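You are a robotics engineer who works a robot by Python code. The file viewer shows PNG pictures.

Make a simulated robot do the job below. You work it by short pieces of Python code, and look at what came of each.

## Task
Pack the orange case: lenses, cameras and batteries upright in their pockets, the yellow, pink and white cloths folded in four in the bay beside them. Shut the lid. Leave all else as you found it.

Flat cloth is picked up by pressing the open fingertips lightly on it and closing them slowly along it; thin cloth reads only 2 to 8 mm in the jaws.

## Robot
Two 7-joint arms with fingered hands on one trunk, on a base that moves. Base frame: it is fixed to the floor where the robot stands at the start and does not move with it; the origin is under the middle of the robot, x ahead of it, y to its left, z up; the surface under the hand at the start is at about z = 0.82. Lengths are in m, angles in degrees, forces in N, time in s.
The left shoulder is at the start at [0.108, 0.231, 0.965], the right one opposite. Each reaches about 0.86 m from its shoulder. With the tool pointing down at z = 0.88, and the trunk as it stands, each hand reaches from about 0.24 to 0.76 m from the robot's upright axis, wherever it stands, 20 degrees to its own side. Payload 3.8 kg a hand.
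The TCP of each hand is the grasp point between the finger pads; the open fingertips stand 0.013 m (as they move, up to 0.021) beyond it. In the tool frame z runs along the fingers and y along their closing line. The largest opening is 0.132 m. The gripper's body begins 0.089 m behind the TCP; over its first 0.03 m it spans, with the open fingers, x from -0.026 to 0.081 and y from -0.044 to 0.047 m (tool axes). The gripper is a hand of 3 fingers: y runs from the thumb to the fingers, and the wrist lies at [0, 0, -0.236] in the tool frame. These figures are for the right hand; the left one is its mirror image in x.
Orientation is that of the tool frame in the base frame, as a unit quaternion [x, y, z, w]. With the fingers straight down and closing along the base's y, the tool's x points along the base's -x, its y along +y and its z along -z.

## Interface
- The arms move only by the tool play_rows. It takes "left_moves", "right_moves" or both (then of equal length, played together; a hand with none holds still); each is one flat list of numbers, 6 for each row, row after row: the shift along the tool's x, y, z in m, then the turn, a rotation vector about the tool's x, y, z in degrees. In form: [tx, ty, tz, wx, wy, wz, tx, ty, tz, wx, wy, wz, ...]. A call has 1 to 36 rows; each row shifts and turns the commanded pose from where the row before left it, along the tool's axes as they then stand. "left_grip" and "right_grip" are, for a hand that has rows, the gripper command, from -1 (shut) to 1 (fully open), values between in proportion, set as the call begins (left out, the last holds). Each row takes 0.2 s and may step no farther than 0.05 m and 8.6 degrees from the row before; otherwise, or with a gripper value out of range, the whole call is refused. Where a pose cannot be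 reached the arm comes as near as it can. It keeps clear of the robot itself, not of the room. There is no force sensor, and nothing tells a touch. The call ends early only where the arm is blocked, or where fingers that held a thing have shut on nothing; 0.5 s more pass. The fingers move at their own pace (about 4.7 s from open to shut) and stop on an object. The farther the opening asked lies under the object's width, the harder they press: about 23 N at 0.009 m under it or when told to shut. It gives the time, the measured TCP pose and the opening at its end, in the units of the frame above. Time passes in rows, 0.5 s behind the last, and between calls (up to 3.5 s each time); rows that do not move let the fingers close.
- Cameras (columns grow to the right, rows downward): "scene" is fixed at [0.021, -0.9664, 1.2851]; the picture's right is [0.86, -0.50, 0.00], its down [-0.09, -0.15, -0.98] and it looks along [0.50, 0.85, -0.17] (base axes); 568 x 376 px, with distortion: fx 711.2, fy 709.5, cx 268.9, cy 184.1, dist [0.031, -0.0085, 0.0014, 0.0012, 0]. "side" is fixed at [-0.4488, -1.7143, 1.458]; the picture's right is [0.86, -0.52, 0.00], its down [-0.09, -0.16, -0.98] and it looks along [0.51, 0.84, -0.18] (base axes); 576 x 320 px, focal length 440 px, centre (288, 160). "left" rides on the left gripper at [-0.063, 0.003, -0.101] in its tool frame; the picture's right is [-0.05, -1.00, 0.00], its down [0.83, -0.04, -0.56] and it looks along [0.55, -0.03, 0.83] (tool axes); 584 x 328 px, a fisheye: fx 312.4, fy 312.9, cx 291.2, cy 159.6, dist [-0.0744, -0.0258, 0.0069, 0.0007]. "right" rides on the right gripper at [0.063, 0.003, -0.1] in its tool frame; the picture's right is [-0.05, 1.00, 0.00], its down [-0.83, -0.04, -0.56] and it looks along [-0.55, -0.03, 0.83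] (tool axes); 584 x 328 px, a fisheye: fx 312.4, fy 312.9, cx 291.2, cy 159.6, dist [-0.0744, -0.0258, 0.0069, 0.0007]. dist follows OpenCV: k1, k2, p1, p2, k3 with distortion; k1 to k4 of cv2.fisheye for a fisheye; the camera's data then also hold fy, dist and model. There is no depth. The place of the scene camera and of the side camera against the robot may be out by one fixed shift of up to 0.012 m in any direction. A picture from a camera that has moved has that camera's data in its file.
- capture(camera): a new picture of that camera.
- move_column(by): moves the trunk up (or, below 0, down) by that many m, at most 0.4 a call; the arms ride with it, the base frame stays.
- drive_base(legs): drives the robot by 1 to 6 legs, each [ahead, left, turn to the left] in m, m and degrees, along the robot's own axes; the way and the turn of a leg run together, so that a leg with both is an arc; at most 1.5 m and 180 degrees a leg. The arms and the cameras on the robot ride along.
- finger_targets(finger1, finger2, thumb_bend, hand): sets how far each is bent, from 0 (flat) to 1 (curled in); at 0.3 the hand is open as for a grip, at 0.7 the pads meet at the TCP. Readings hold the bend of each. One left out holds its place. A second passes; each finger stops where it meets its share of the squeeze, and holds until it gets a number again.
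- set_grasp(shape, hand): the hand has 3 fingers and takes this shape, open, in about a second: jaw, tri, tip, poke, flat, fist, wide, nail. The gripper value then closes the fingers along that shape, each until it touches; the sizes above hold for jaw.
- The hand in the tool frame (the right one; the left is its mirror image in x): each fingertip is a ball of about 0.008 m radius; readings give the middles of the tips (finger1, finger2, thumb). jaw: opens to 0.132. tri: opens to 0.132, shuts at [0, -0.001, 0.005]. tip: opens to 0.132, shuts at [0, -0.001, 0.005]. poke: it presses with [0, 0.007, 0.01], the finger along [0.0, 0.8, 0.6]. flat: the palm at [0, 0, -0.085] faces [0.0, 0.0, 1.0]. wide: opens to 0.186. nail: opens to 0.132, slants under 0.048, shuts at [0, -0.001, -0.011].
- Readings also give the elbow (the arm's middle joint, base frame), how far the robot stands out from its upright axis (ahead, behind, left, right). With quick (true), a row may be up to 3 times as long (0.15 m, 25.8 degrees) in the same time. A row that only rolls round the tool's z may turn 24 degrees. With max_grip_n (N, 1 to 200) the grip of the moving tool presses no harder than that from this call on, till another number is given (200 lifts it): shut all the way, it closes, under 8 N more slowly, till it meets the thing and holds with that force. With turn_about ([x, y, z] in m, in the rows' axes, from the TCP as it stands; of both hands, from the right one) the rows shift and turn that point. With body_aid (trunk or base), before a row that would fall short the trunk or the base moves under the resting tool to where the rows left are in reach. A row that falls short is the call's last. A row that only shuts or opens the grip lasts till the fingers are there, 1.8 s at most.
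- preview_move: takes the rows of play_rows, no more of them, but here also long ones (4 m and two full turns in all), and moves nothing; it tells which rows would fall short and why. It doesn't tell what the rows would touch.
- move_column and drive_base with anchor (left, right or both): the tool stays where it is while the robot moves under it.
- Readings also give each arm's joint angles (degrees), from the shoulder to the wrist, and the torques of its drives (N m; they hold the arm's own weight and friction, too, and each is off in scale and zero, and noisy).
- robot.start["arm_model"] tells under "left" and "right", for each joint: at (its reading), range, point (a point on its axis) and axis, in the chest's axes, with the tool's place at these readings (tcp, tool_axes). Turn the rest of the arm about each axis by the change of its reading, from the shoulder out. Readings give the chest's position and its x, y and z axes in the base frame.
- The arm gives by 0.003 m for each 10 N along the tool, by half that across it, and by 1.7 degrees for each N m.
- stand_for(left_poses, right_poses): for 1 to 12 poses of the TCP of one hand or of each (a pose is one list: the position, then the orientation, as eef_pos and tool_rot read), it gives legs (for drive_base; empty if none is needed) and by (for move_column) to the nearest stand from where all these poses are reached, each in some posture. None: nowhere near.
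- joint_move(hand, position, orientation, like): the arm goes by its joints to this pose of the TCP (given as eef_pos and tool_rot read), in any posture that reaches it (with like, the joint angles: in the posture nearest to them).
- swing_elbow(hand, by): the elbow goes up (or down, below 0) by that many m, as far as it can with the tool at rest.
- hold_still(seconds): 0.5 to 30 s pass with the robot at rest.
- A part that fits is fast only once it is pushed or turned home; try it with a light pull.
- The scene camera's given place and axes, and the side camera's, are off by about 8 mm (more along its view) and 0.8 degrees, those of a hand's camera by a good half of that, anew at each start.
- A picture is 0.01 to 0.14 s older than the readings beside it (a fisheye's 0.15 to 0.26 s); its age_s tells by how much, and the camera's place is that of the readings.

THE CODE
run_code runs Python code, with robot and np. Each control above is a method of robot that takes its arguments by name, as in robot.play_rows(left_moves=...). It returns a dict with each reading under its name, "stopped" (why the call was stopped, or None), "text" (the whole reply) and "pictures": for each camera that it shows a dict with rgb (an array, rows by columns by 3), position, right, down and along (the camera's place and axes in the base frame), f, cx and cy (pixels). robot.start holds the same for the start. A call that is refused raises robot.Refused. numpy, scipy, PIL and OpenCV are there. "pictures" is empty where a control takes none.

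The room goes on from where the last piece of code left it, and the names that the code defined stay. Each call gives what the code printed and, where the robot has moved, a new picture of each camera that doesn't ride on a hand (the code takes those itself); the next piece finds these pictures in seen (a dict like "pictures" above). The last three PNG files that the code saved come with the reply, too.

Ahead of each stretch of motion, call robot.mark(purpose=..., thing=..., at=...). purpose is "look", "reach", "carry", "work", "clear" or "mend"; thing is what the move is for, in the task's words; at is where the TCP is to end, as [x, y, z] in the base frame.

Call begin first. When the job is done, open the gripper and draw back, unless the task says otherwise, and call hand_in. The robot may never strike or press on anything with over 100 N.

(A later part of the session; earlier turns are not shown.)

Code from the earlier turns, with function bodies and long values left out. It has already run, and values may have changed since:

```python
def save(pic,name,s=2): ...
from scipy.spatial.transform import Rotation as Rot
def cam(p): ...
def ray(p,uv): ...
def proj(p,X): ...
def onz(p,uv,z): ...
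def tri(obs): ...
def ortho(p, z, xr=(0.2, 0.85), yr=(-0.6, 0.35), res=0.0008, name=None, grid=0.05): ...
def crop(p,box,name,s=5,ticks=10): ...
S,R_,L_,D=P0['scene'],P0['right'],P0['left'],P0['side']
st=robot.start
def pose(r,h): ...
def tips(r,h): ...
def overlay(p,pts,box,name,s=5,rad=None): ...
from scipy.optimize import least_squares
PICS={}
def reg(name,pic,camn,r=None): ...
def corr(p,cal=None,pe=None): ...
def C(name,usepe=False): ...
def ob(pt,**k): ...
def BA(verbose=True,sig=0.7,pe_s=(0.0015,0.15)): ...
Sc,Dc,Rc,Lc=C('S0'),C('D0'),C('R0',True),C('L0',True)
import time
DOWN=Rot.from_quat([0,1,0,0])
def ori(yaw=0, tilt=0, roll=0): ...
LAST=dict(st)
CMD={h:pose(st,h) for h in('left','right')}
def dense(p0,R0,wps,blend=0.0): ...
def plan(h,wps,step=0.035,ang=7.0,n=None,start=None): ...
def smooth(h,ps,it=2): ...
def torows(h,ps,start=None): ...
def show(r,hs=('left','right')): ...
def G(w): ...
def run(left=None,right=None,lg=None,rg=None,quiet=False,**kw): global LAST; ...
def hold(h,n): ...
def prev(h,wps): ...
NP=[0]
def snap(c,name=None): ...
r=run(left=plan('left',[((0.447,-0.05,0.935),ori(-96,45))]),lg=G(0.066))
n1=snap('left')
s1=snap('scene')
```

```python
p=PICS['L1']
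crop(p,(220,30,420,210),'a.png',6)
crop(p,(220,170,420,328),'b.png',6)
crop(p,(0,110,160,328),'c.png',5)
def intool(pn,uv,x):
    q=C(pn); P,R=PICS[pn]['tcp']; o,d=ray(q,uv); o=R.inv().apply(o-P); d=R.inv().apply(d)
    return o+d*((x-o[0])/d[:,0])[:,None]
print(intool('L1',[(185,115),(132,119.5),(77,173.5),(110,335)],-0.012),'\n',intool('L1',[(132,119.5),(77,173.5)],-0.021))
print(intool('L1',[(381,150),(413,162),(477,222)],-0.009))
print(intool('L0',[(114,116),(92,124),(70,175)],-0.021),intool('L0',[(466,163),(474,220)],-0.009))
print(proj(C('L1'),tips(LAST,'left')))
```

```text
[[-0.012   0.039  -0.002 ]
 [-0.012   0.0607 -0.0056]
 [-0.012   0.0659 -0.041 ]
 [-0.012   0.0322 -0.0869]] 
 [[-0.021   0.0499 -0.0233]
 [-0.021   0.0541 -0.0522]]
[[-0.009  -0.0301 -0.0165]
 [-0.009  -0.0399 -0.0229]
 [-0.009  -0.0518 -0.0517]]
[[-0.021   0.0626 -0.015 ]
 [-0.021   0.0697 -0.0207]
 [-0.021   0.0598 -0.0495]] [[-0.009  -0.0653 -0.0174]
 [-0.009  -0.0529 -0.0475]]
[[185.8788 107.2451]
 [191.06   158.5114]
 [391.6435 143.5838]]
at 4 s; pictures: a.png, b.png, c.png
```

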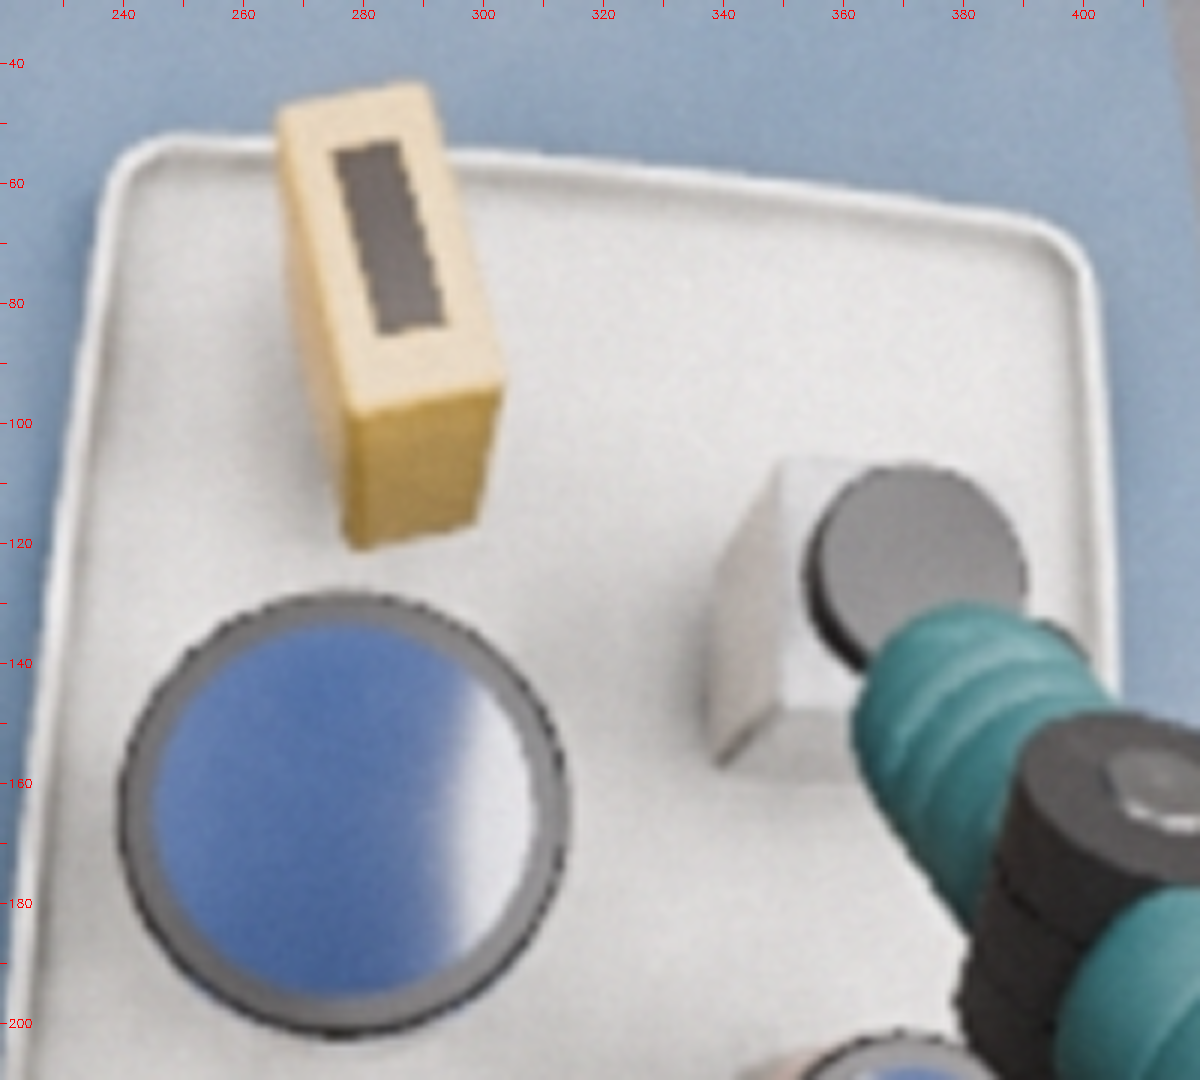

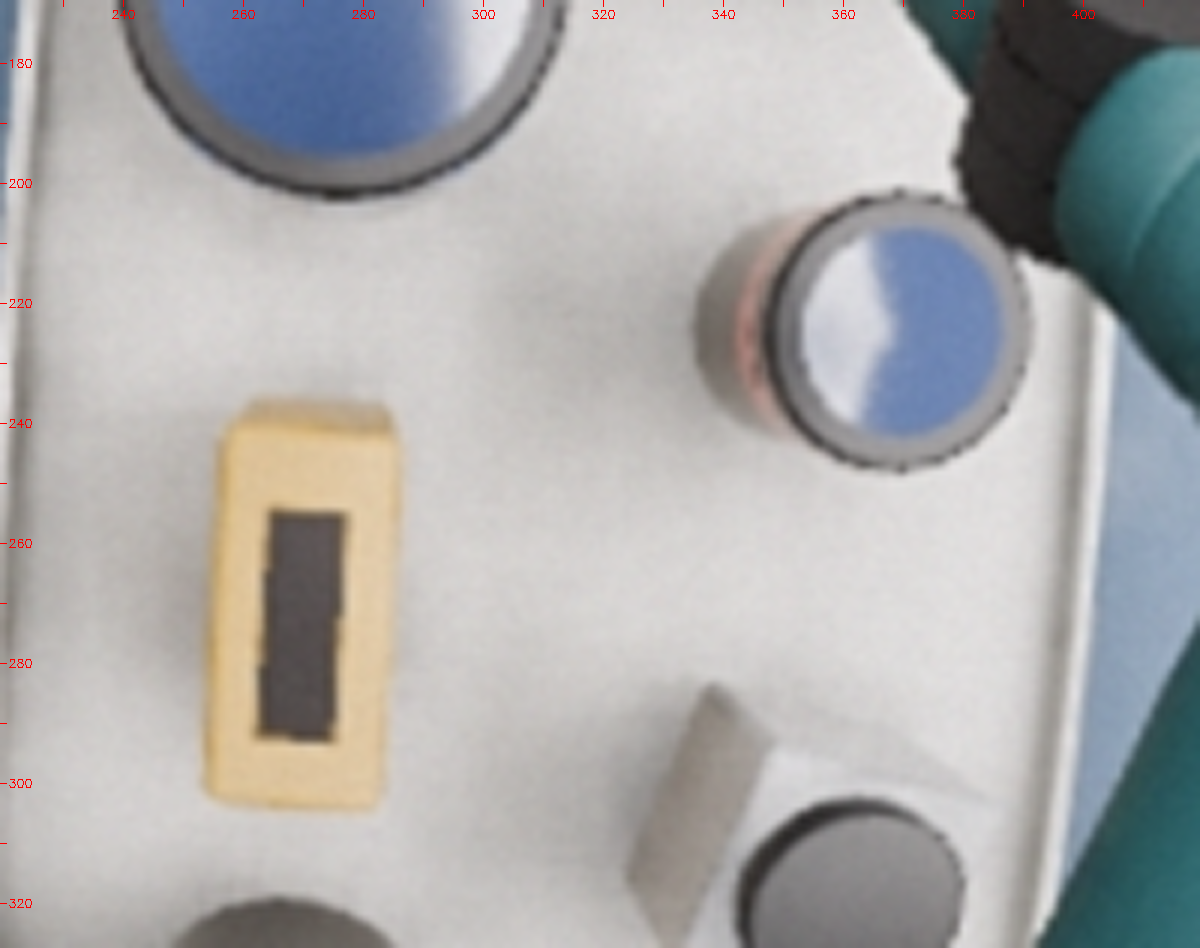

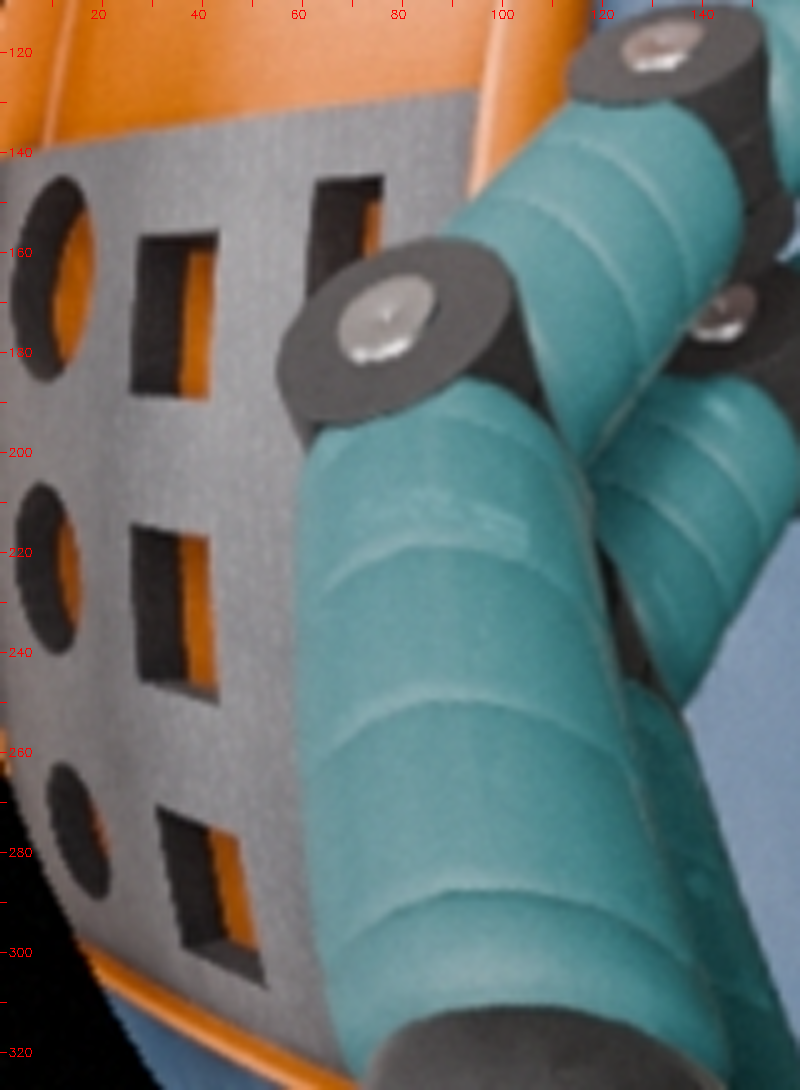

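```python
ob('blue',L1=(276.5,164.5));ob('bat1',L1=(284,69));ob('bat2',L1=(269.6,274));ob('red',L1=(369.8,224.5));ob('cam0',L1=(373.3,124.3));ob('cam1',L1=(362.5,320.5))
ob('pL0',L1=(10.7,165.3));ob('pL1',L1=(9.5,223.3));ob('pL2',L1=(15.5,275.8),S0=(325,311.3));ob('pC0',L1=(34,172.5));ob('pC1',L1=(33.8,232));ob('pC2',L1=(41,288.5),S0=(298,317.3))
ob('trayFR',L1=(398,69.5));ob('trayBR',L1=(241.5,55));ob('y0',L1=(394,3.3))
XX=BA()
q=C('L1',True)
def sz(q,uvs,z):
    X=onz(q,uvs,z); print(X.mean(0),[round(float(np.linalg.norm(X[i]-X[(i+1)%len(X)])),4) for i in range(len(X))],[round(float(np.degrees(np.arctan2(*(X[(i+1)%len(X)]-X[i])[1::-1]))),1) for i in range(len(X))])
sz(q,[(238.8,164.5),(314.5,164.5)],XX['blue'][2]-0.002)
sz(q,[(347,224.5),(391.3,224.5)],XX['red'][2]-0.002)
sz(q,[(265.5,47.5),(291,43),(303.5,93),(277,98.5)],XX['bat1'][2]-0.001)
sz(q,[(256,239),(286.5,241),(283.5,305),(253,303.5)],XX['bat2'][2]-0.001)
sz(q,[(27.5,157),(43,155.5),(41,189.3),(25.7,188.5)],0.843)
sz(q,[(12,144.5),(9,186)],0.843);sz(q,[(8,206),(11.5,240.5)],0.843);sz(q,[(12,262),(19.5,289.5)],0.843)
sz(C('R0',True),[(398.5,170),(427.7,169.3),(424.5,181.5),(396.3,183.3)],0.843)
sz(C('R0',True),[(397,200),(418,199),(413.3,214.5),(393.3,217)],0.843)
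ortho(q,0.843,xr=(0.55,0.82),yr=(-0.3,0.12),res=0.0004,name='a.png',grid=0.02)
ortho(q,0.859,xr=(0.35,0.5),yr=(-0.15,0.1),res=0.0002,name='b.png',grid=0.02)
```

```text
scene [-5.4 -1.8  4.5] [-0.65 -0.9  -0.5 ]
side [-0.6 -1.5  3. ] [ 0.14 -0.03  0.18]
left [ 5.2  1.5 -3.3] [-0.01  0.24  0.05]
right [-0.7  2.6  5.4] [ 0.6   0.13 -0.03]
L0 [-0.4  0.1 -0.1] [ 0.03  0.02 -0.12]
L1 [-1.1  0.4  1.1] [-0.01  0.06  0.08]
R0 [ 1.1 -0.2 -0.5] [-0.02 -0.09 -0.02]
lf1 [0.3634 0.198  1.0422] {'S0': 0.1, 'D0': 0.4}
lf2 [0.3406 0.1979 1.0422] {'S0': 0.0, 'D0': 0.4}
lth [0.352  0.0495 1.0435] {'S0': 0.1, 'D0': 0.2}
lw [0.3522 0.125  1.2843] {'S0': 0.1, 'D0': 0.5}
rth [ 0.4513 -0.2879  1.0453] {'S0': 0.2, 'D0': 0.1}
rw [ 0.4521 -0.2116  1.2864] {'S0': 0.3, 'D0': 0.8}
re [ 0.298  -0.4248  1.1422] {'S0': 0.1, 'D0': 0.5}
blue [ 0.4484 -0.0522  0.8781] {'S0': 0.3, 'R0': 0.1, 'D0': 0.4, 'L1': 0.2}
bat1 [ 0.4405 -0.1158  0.8723] {'S0': 0.1, 'R0': 0.1, 'L0': 0.2, 'D0': 0.4, 'L1': 0.3}
bat2 [0.4562 0.0111 0.8724] {'S0': 0.3, 'R0': 0.5, 'L1': 0.2}
red [ 0.3931 -0.0134  0.8655] {'S0': 0.3, 'L0': 0.3, 'L1': 0.3}
cam1 [0.4005 0.0499 0.8664] {'R0': 0.3, 'L0': 0.2, 'L1': 0.2}
cam0 [ 0.3849 -0.0766  0.8674] {'S0': 0.1, 'L0': 0.4, 'L1': 0.3}
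pL0 [ 0.7462 -0.0727  0.8436] {'S0': 0.1, 'R0': 0.2, 'D0': 0.3, 'L1': 0.4}
pL1 [ 0.7482 -0.0088  0.8434] {'S0': 0.2, 'R0': 0.3, 'D0': 0.1, 'L1': 0.1}
pC0 [ 0.6884 -0.063   0.8431] {'S0': 0.1, 'R0': 0.2, 'L1': 0.2}
pC1 [ 0.6899 -0.0049  0.843 ] {'S0': 0.0, 'R0': 0.3, 'L1': 0.3}
pB0 [ 0.6322 -0.065   0.8435] {'S0': 0.1, 'R0': 0.0}
foamBR [ 0.7856 -0.1026  0.8428] {'S0': 0.1, 'R0': 0.1}
caseBR [ 0.7809 -0.274   0.8547] {'S0': 0.6, 'R0': 0.7}
lidBR [ 0.7906 -0.2751  0.8601] {'S0': 0.5, 'R0': 0.5}
y0 [ 0.3196 -0.2264  0.8184] {'D0': 0.7, 'L0': 0.2, 'L1': 0.3}
y1 [ 0.2857 -0.4731  0.8182] {'D0': 0.4, 'L0': 0.4}
trayFR [ 0.3404 -0.1381  0.8289] {'D0': 0.9, 'L0': 0.3, 'L1': 0.2}
trayBR [ 0.4734 -0.1552  0.8286] {'D0': 0.5, 'R0': 0.1, 'L1': 0.1}
shelfc [ 0.5362 -0.5514  1.1527] {'S0': 0.2, 'D0': 0.7}
caseFL [0.5887 0.072  0.8567] {'S0': 0.1, 'D0': 0.2}
lidTL [0.8097 0.0419 1.0574] {'S0': 0.2, 'D0': 0.7}
pL2 [0.7491 0.0511 0.8439] {'L1': 0.0, 'S0': 0.0}
pC2 [0.6916 0.053  0.8432] {'L1': 0.1, 'S0': 0.2}
[ 0.4483 -0.0525  0.8761] [0.0438, 0.0438] [176.7, -3.3]
[ 0.3928 -0.0133  0.8635] [0.0295, 0.0295] [173.9, -6.1]
[ 0.4403 -0.1161  0.8713] [0.0177, 0.039, 0.0172, 0.0393] [-171.1, 98.1, 9.9, -81.1]
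[0.4563 0.0107 0.8714] [0.0177, 0.0397, 0.0181, 0.0401] [173.2, 83.7, -5.5, -96.9]
[ 0.6896 -0.0631  0.843 ] [0.0314, 0.0323, 0.0312, 0.0322] [179.1, 89.3, -1.3, -90.3]
[ 0.7482 -0.0732  0.843 ] [0.0466, 0.0466] [90.0, -90.0]
[ 0.749  -0.0087  0.843 ] [0.0382, 0.0382] [96.0, -84.0]
[0.7506 0.0515 0.843 ] [0.0319, 0.0319] [102.1, -77.9]
[ 0.6324 -0.0647  0.843 ] [0.0427, 0.0202, 0.0419, 0.0215] [87.8, -1.2, -90.4, -179.2]
[ 0.6887 -0.0636  0.843 ] [0.0327, 0.0301, 0.0317, 0.0328] [87.4, -1.5, -87.9, -179.7]
at 4 s; pictures: a.png, b.png
```

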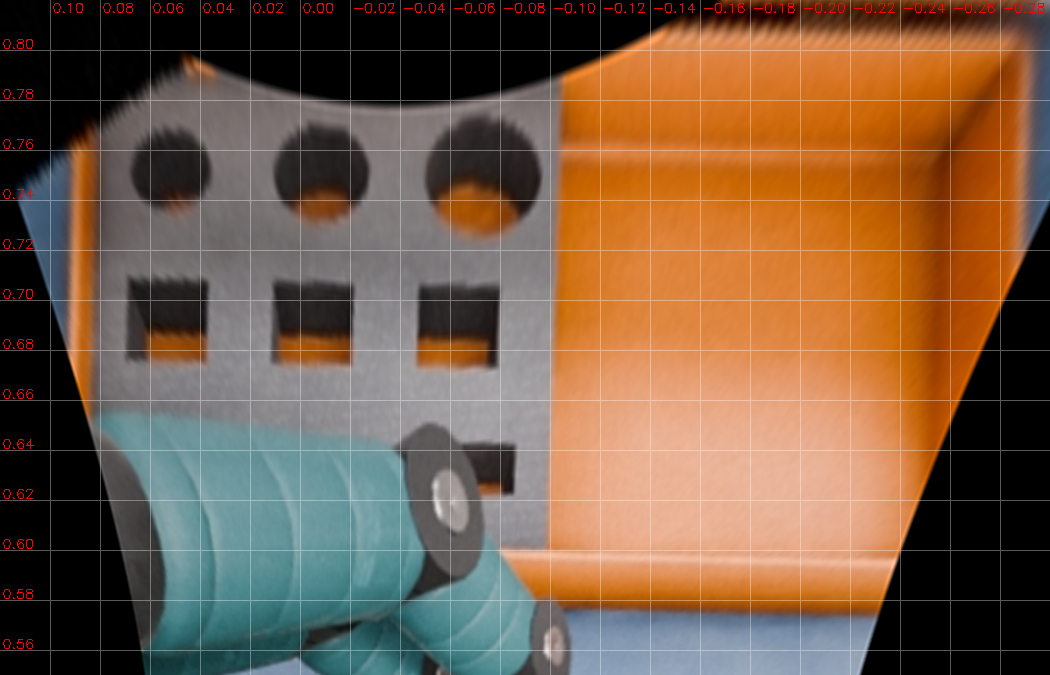

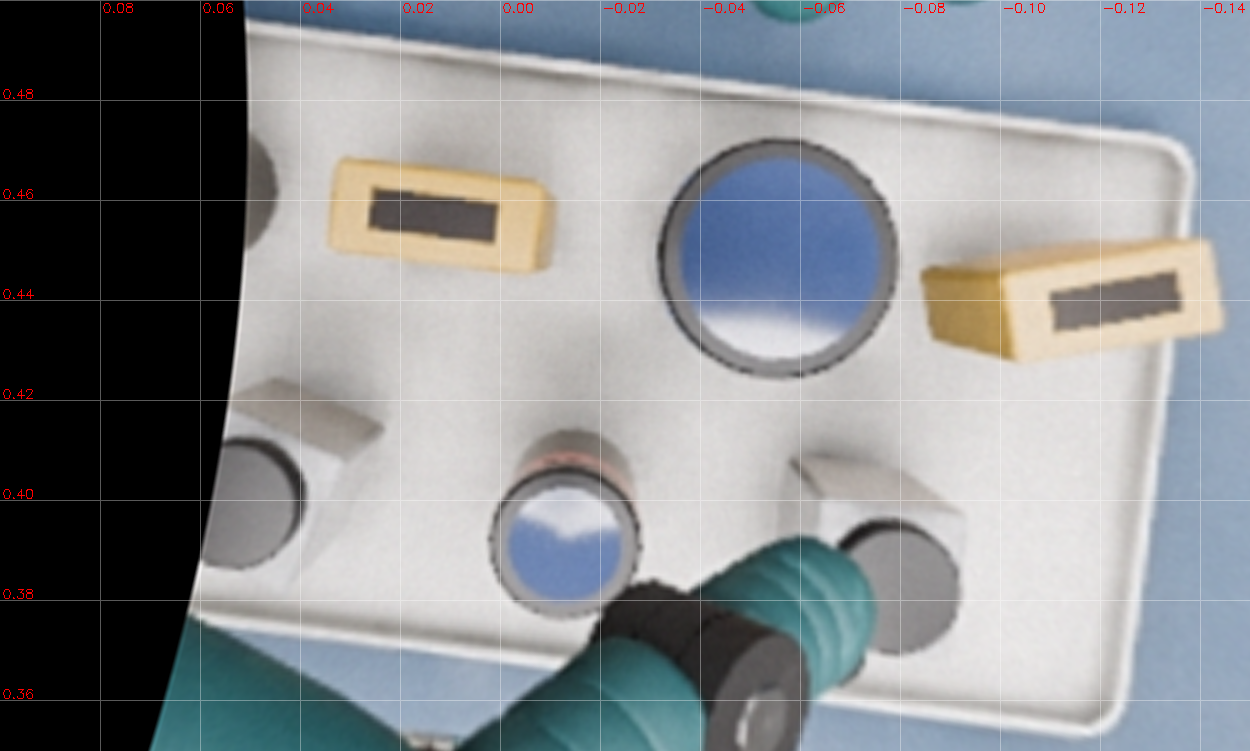

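```python
overlay(C('L1'),list(tips(LAST,'left'))+[CMD['left'][0],np.array([0.4484,-0.0522,0.878])],(130,70,440,230),'a.png',4,0.008)
overlay(C('L0'),list(tips(st,'left')),(60,70,520,230),'b.png',3,0.008)
overlay(C('S2'),list(tips(LAST,'left'))+[CMD['left'][0]+CMD['left'][1].apply([0,0,-0.236])],(120,150,280,340),'c.png',5,0.008)
```

```text
at 4 s; pictures: a.png, b.png, c.png
```

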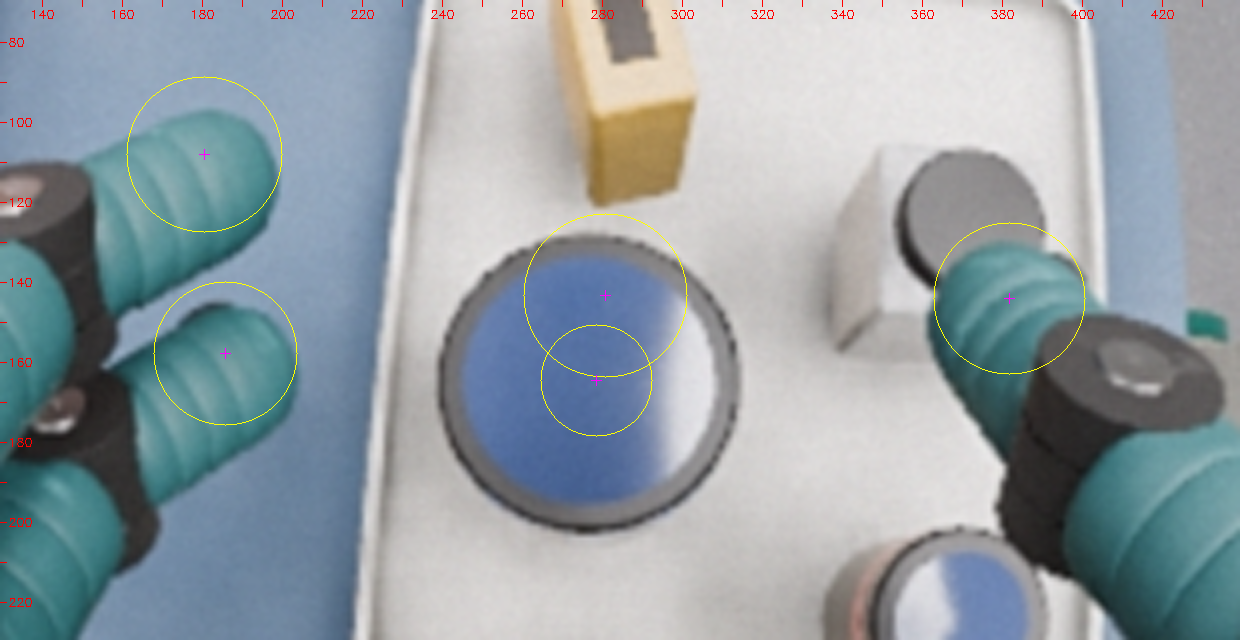

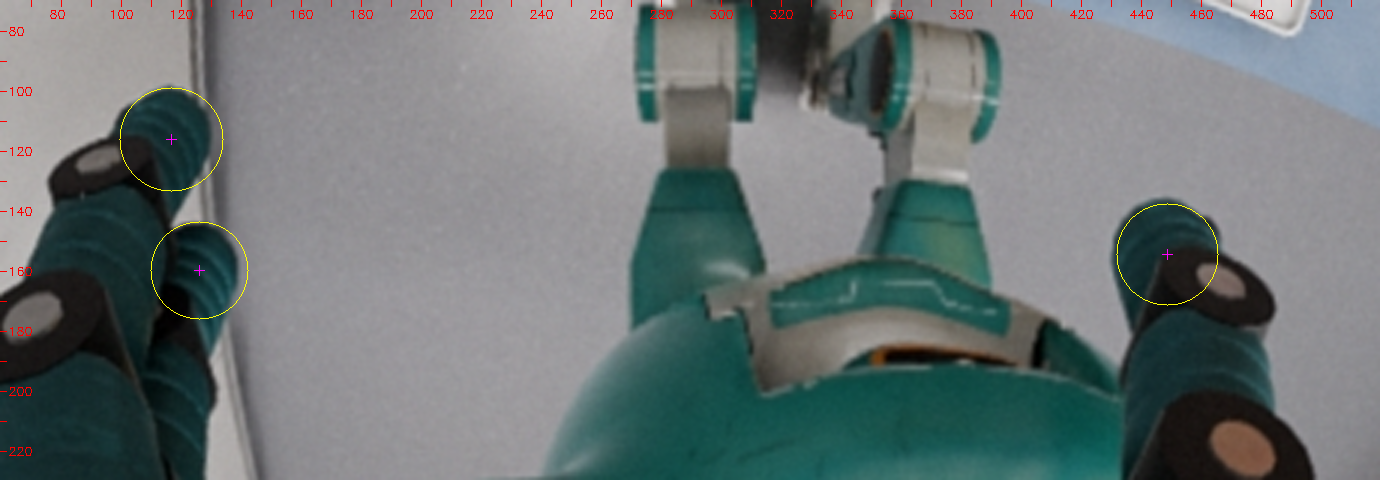

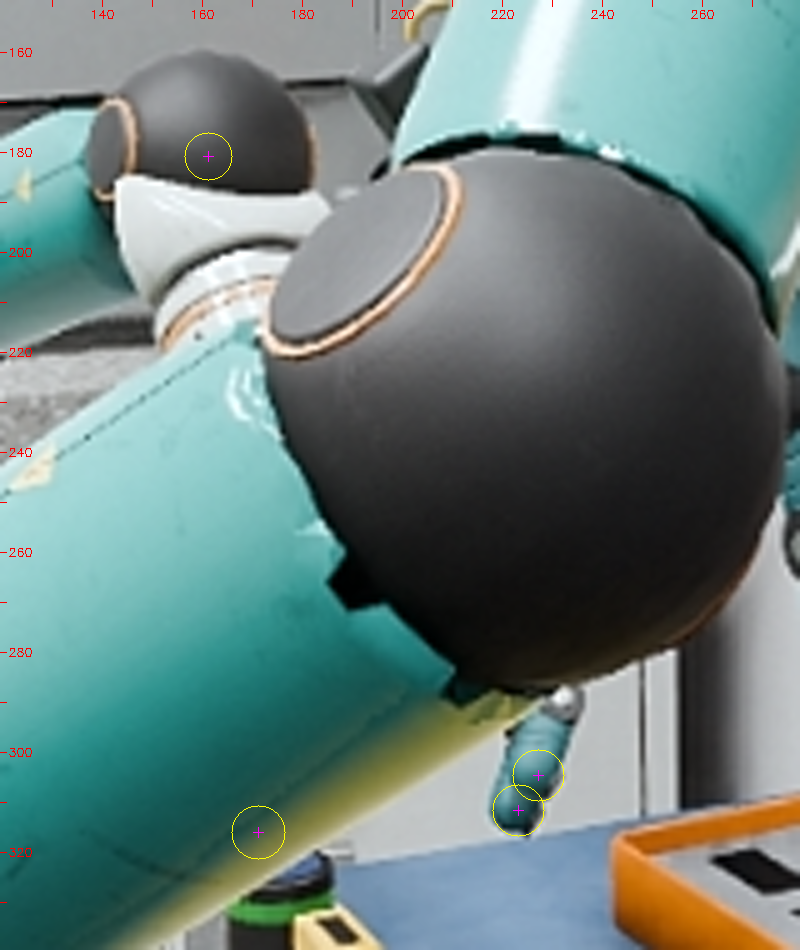

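```python
def tcp_for(c,R,off=0.0045): return np.array(c,float)-R.apply([0,0,off])
c=onz(C('L1'),[(276.5,164.5)],0.878)[0]; print(c)
R=ori(-96,45); g=tcp_for([c[0],c[1],0.864],R)
robot.mark(purpose='reach',thing='blue lens',at=list(g))
r=run(left=plan('left',[(g+[0,0,0.025],R,0.025),(g,R,0.013)]),lg=G(0.056))
r=run(left=hold('left',1),lg=-1,max_grip_n=12)
print(r['left_fingertips'])
n=snap('left');s=snap('scene')
overlay(C(n),list(tips(LAST,'left')),(100,0,484,300),'a.png',3,0.008)
crop(PICS[s],(120,280,280,376),'b.png',7)
```

```text
[ 0.4495 -0.0523  0.878 ]
left pos [ 0.4497 -0.0488  0.8674] err mm [-0.2  0.4  0.2] deg 0.2 w 0.056 bend [0.53, 0.53, 0.53] elb [0.392, 0.398, 0.9649] q [115.5, 61.9, -57.1, 115.3, -69.8, 59.4, -107.2]
t 5.0 stopped None chest [0.0655, 0.0, 0.9473] base [0.0012, -0.0005, -0.0]
left pos [ 0.4494 -0.0488  0.8673] err mm [-0.5  0.4  0.1] deg 0.2 w 0.0387 bend [0.59, 0.59, 0.58] elb [0.3912, 0.398, 0.9651] q [115.5, 61.8, -57.1, 115.3, -69.8, 59.4, -107.2]
t 6.5 stopped None chest [0.0653, 0.0, 0.9474] base [0.0011, -0.0005, -0.0]
[[-0.0121, 0.0257, 0.0055], [0.0118, 0.0264, 0.0051], [-0.0001, -0.0289, 0.0043]]
pic L3
pic S4
at 6 s; pictures: scene, side, a.png, b.png
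```

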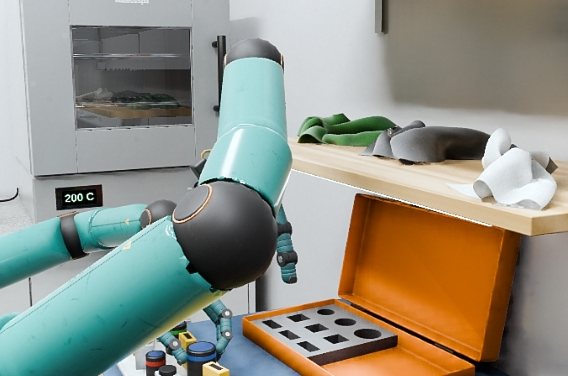

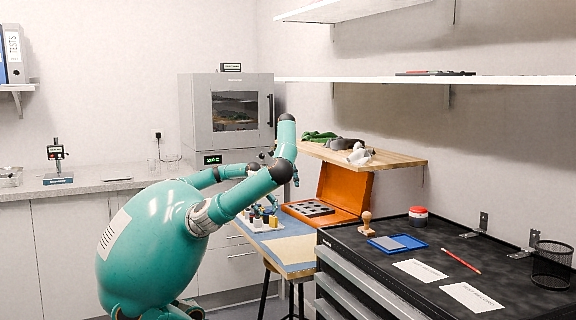

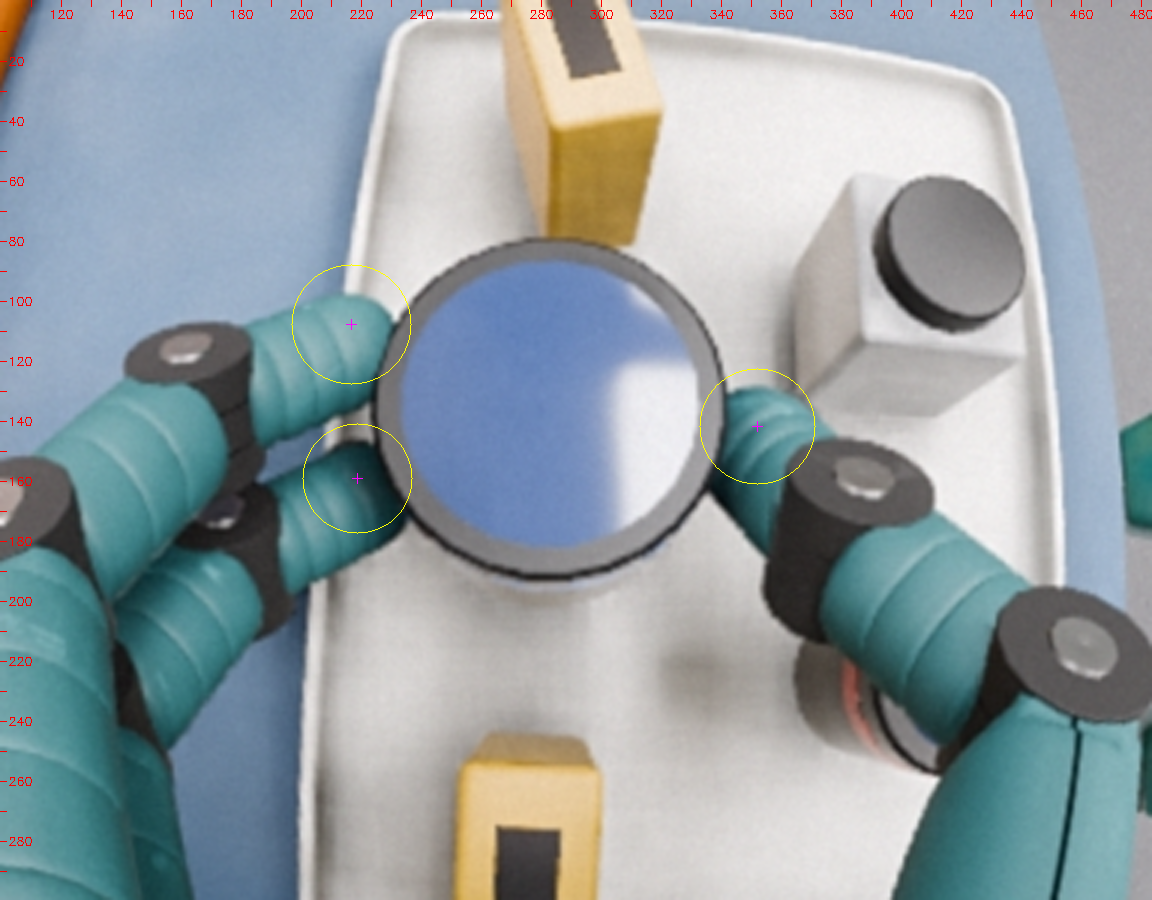

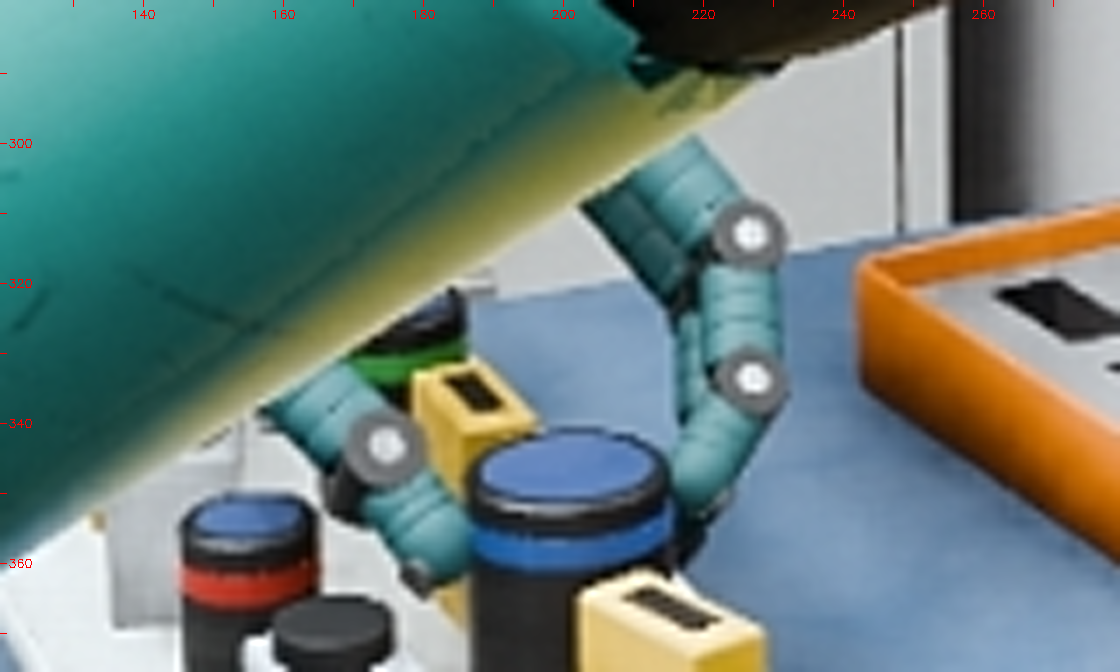

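```python
from scipy.ndimage import map_coordinates
def samp(pic,X):
    uv=proj(pic,X); im=pic['rgb'].astype(float)
    return np.stack([map_coordinates(im[...,k],[uv[:,1],uv[:,0]],order=1,mode='nearest') for k in range(3)],1)
def fitcirc(pic,c,z,r0,dr=0.002,sign=0,angs=None,it=3,chan=None):
    c=np.array(c[:2],float); angs=np.radians(np.arange(0,360,4) if angs is None else angs); r=r0
    for k in range(it):
        rs=np.arange(r-dr,r+dr,0.0001); pts=[];wt=[]
        for a in angs:
            X=np.c_[c[0]+rs*np.cos(a),c[1]+rs*np.sin(a),np.full(len(rs),z)]
            v=samp(pic,X); v=v.mean(1) if chan is None else v@np.array(chan)
            gd=np.convolve(np.gradient(v),np.ones(5)/5,'same'); gd=np.abs(gd) if sign==0 else gd*sign
            i=np.argmax(gd[2:-2])+2; pts.append(X[i,:2]); wt.append(gd[i])
        pts=np.array(pts);wt=np.clip(np.array(wt)/np.median(wt),0,1)
        s=least_squares(lambda x:wt*(np.linalg.norm(pts-x[:2],axis=1)-x[2])*1000,[*c,r],loss='cauchy',f_scale=0.15,x_scale=0.001)
        c,r=s.x[:2],s.x[2]; dr=max(dr*0.6,0.0008)
    return np.r_[c,z],r,float(np.median(np.abs(s.fun)))
print(fitcirc(C('L1'),c,0.877,0.022,sign=1)); print(fitcirc(C('L3'),c,0.877,0.022,sign=1))
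def totool(n,X):
    P,R=PICS[n]['tcp']; return R.inv().apply(np.array(X)-P)
cb=fitcirc(C('L3'),c,0.877,0.022,sign=1)[0]
top=totool('L3',cb); print(top)
def tcp_top(X,R,top): return np.array(X)-R.apply(top)
R1=ori(-40,45)
hov=tcp_top([0.7472,-0.0728,0.877+0.028],R1,top)
g=CMD['left'][0]
robot.mark(purpose='carry',thing='blue lens',at=list(hov-[0,0,0.026]))
ps=plan('left',[(g+[0.004,0,0.035],R,0.018),(g+[0.04,0,0.052],ori(-90,45),0.02),((0.63,-0.064,g[2]+0.05),ori(-55,45),0.03),(hov+[-0.025,0,0.006],ori(-42,45),0.03),(hov,R1,0.013)])
r=run(left=smooth('left',ps,1))
n=snap('left');s=snap('scene');snap('right')
save(PICS[n],'a.png',2.5)
crop(PICS[s],(240,170,480,376),'b.png',5)
```

```text
(array([ 0.4494, -0.0525,  0.877 ]), np.float64(0.021729607677934797), 0.09237265809729743)
(array([ 0.4485, -0.0504,  0.877 ]), np.float64(0.021625308686983476), 0.04587430188309986)
[-0.0081 -0.0007 -0.0057]
left pos [ 0.7463 -0.0714  0.8951] err mm [-0.1 -0.2 -0.2] deg 0.3 w 0.038 bend [0.59, 0.6, 0.58] elb [0.4312, 0.262, 1.007] q [130.8, 39.2, -71.1, 65.3, -98.1, 57.2, -71.6]
t 9.9 stopped None chest [0.0651, 0.0, 0.9494] base [0.0011, -0.0005, -0.0]
pic L5
pic S6
pic R7
at 10 s; pictures: scene, side, a.png, b.png
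```

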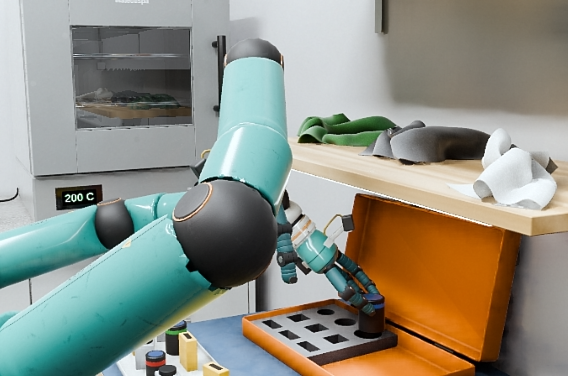

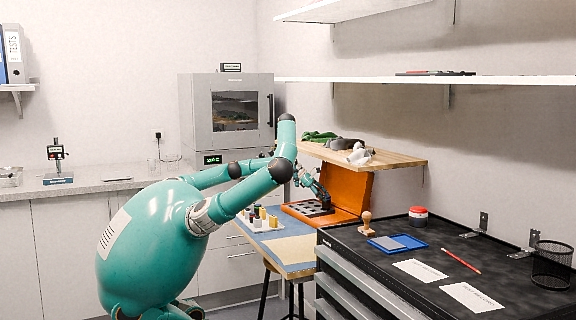

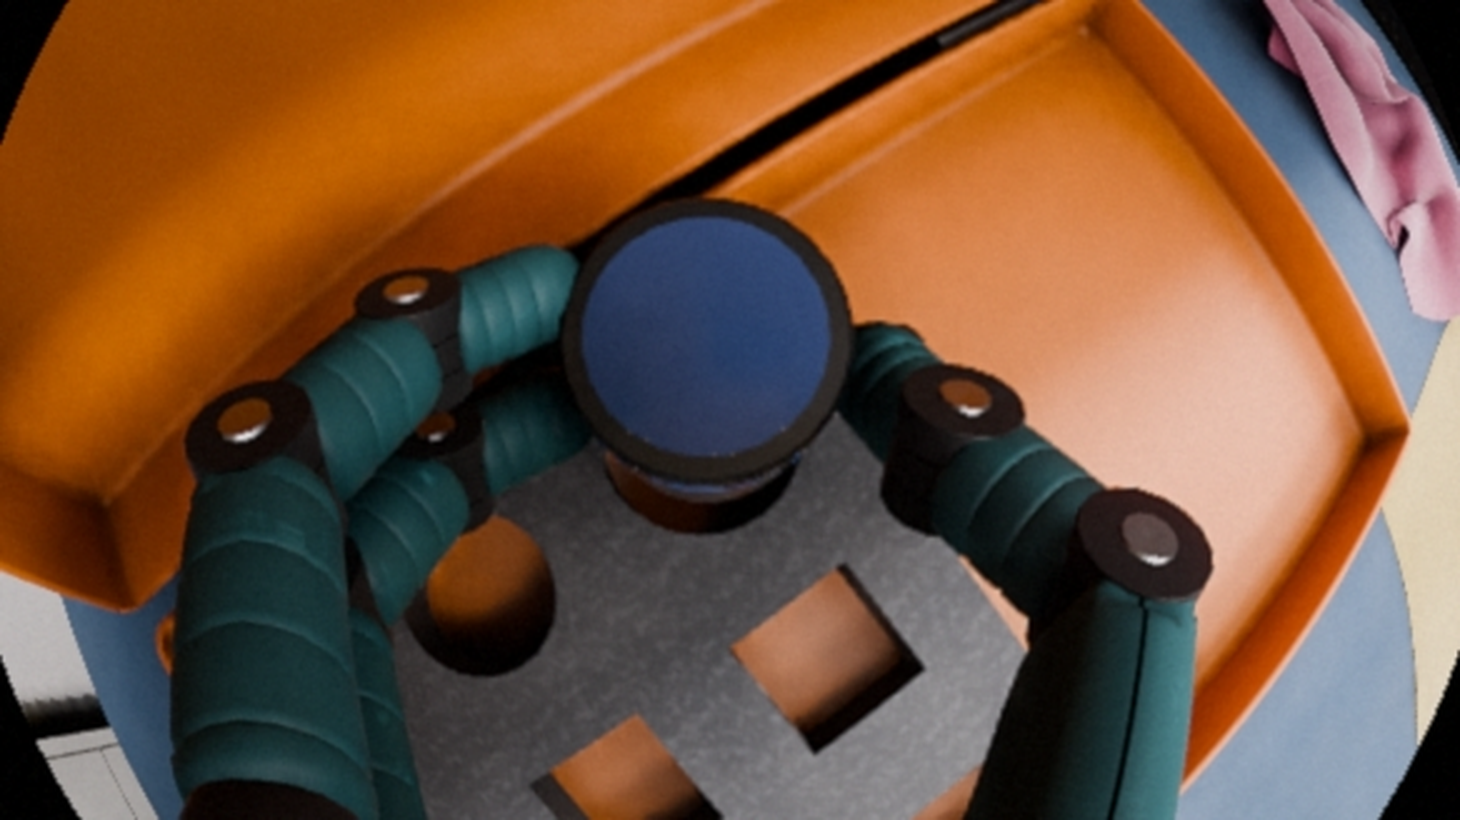

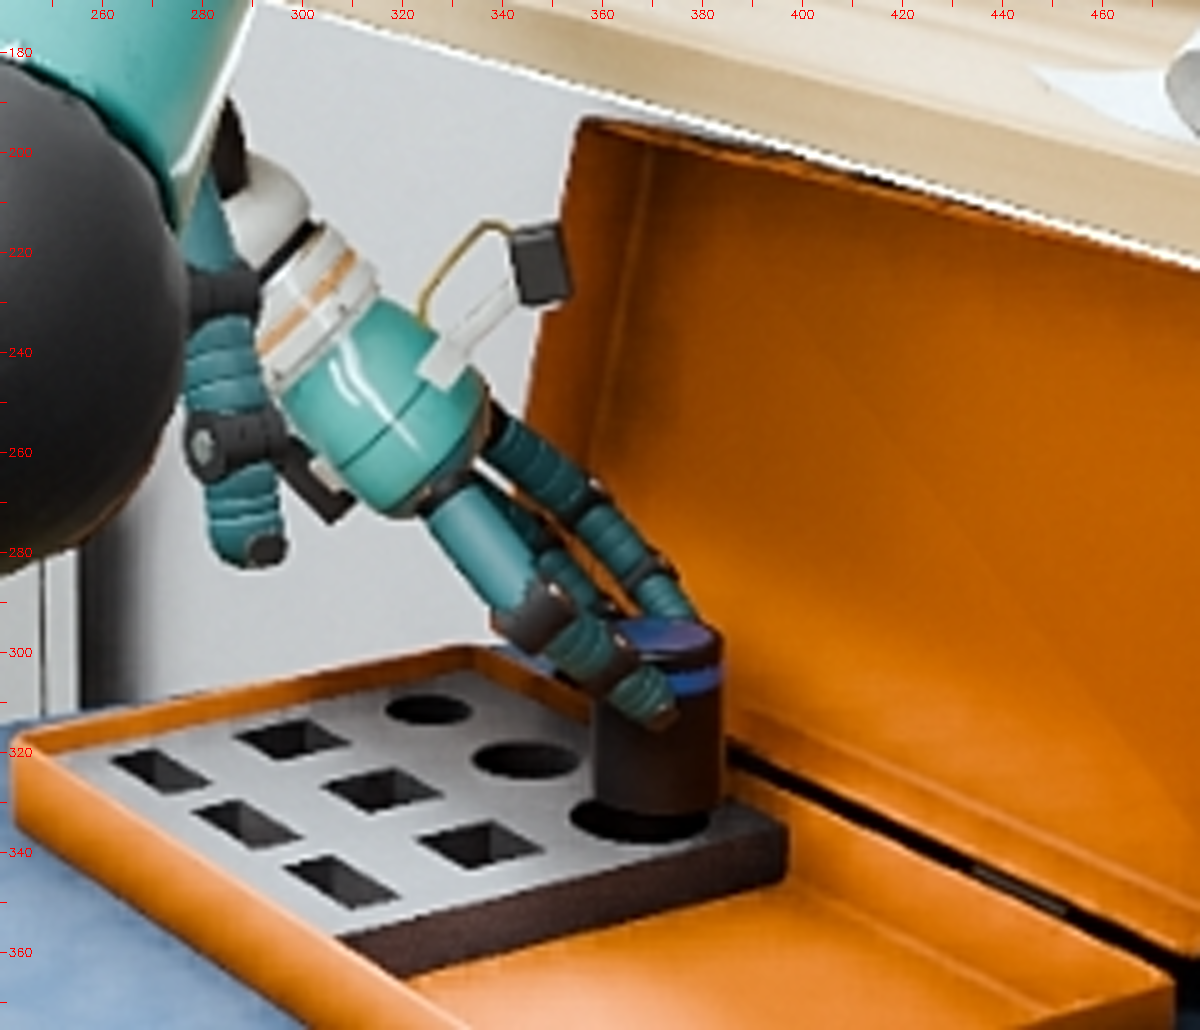

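```python
p=PICS['L5']
def gcrop(p,box,name,s=5,gam=0.6):
    q=dict(p); q['rgb']=(255*(p['rgb']/255.)**gam); return crop(q,box,name,s)
gcrop(p,(150,160,390,328),'a.png',6)
gcrop(PICS['S6'],(340,280,400,345),'b.png',14)
gcrop(PICS['R7'],(350,170,470,270),'c.png',8)
q=C('L5')
X=onz(q,[(293,260),(337,225),(369,267),(326,301.5)],0.843); print(X,X.mean(0))
print('mid',fitcirc(q,onz(q,[(192,238)],0.843)[0],0.843,0.019,angs=np.arange(150,350,4)))
print('big',fitcirc(q,onz(q,[(281,172)],0.843)[0],0.843,0.0235,angs=np.arange(85,195,3),sign=1))
P,R=p['tcp']; print('top',P+R.apply(top),fitcirc(q,P+R.apply(top),(P+R.apply(top))[2],0.0218,sign=1))
```

```text
[[ 0.7026 -0.0453  0.843 ]
 [ 0.7028 -0.076   0.843 ]
 [ 0.6717 -0.0754  0.843 ]
 [ 0.6716 -0.0444  0.843 ]] [ 0.6871 -0.0603  0.843 ]
mid (array([ 0.7467, -0.0062,  0.843 ]), np.float64(0.019039623283442206), 0.055033689341852474)
big (array([ 0.7454, -0.0693,  0.843 ]), np.float64(0.022883916490875667), 0.08727048291507622)
top [ 0.7472 -0.073   0.9048] (array([ 0.7483, -0.0728,  0.9048]), np.float64(0.021619888327770106), 0.05238159387773195)
at 10 s; pictures: a.png, b.png, c.png
```

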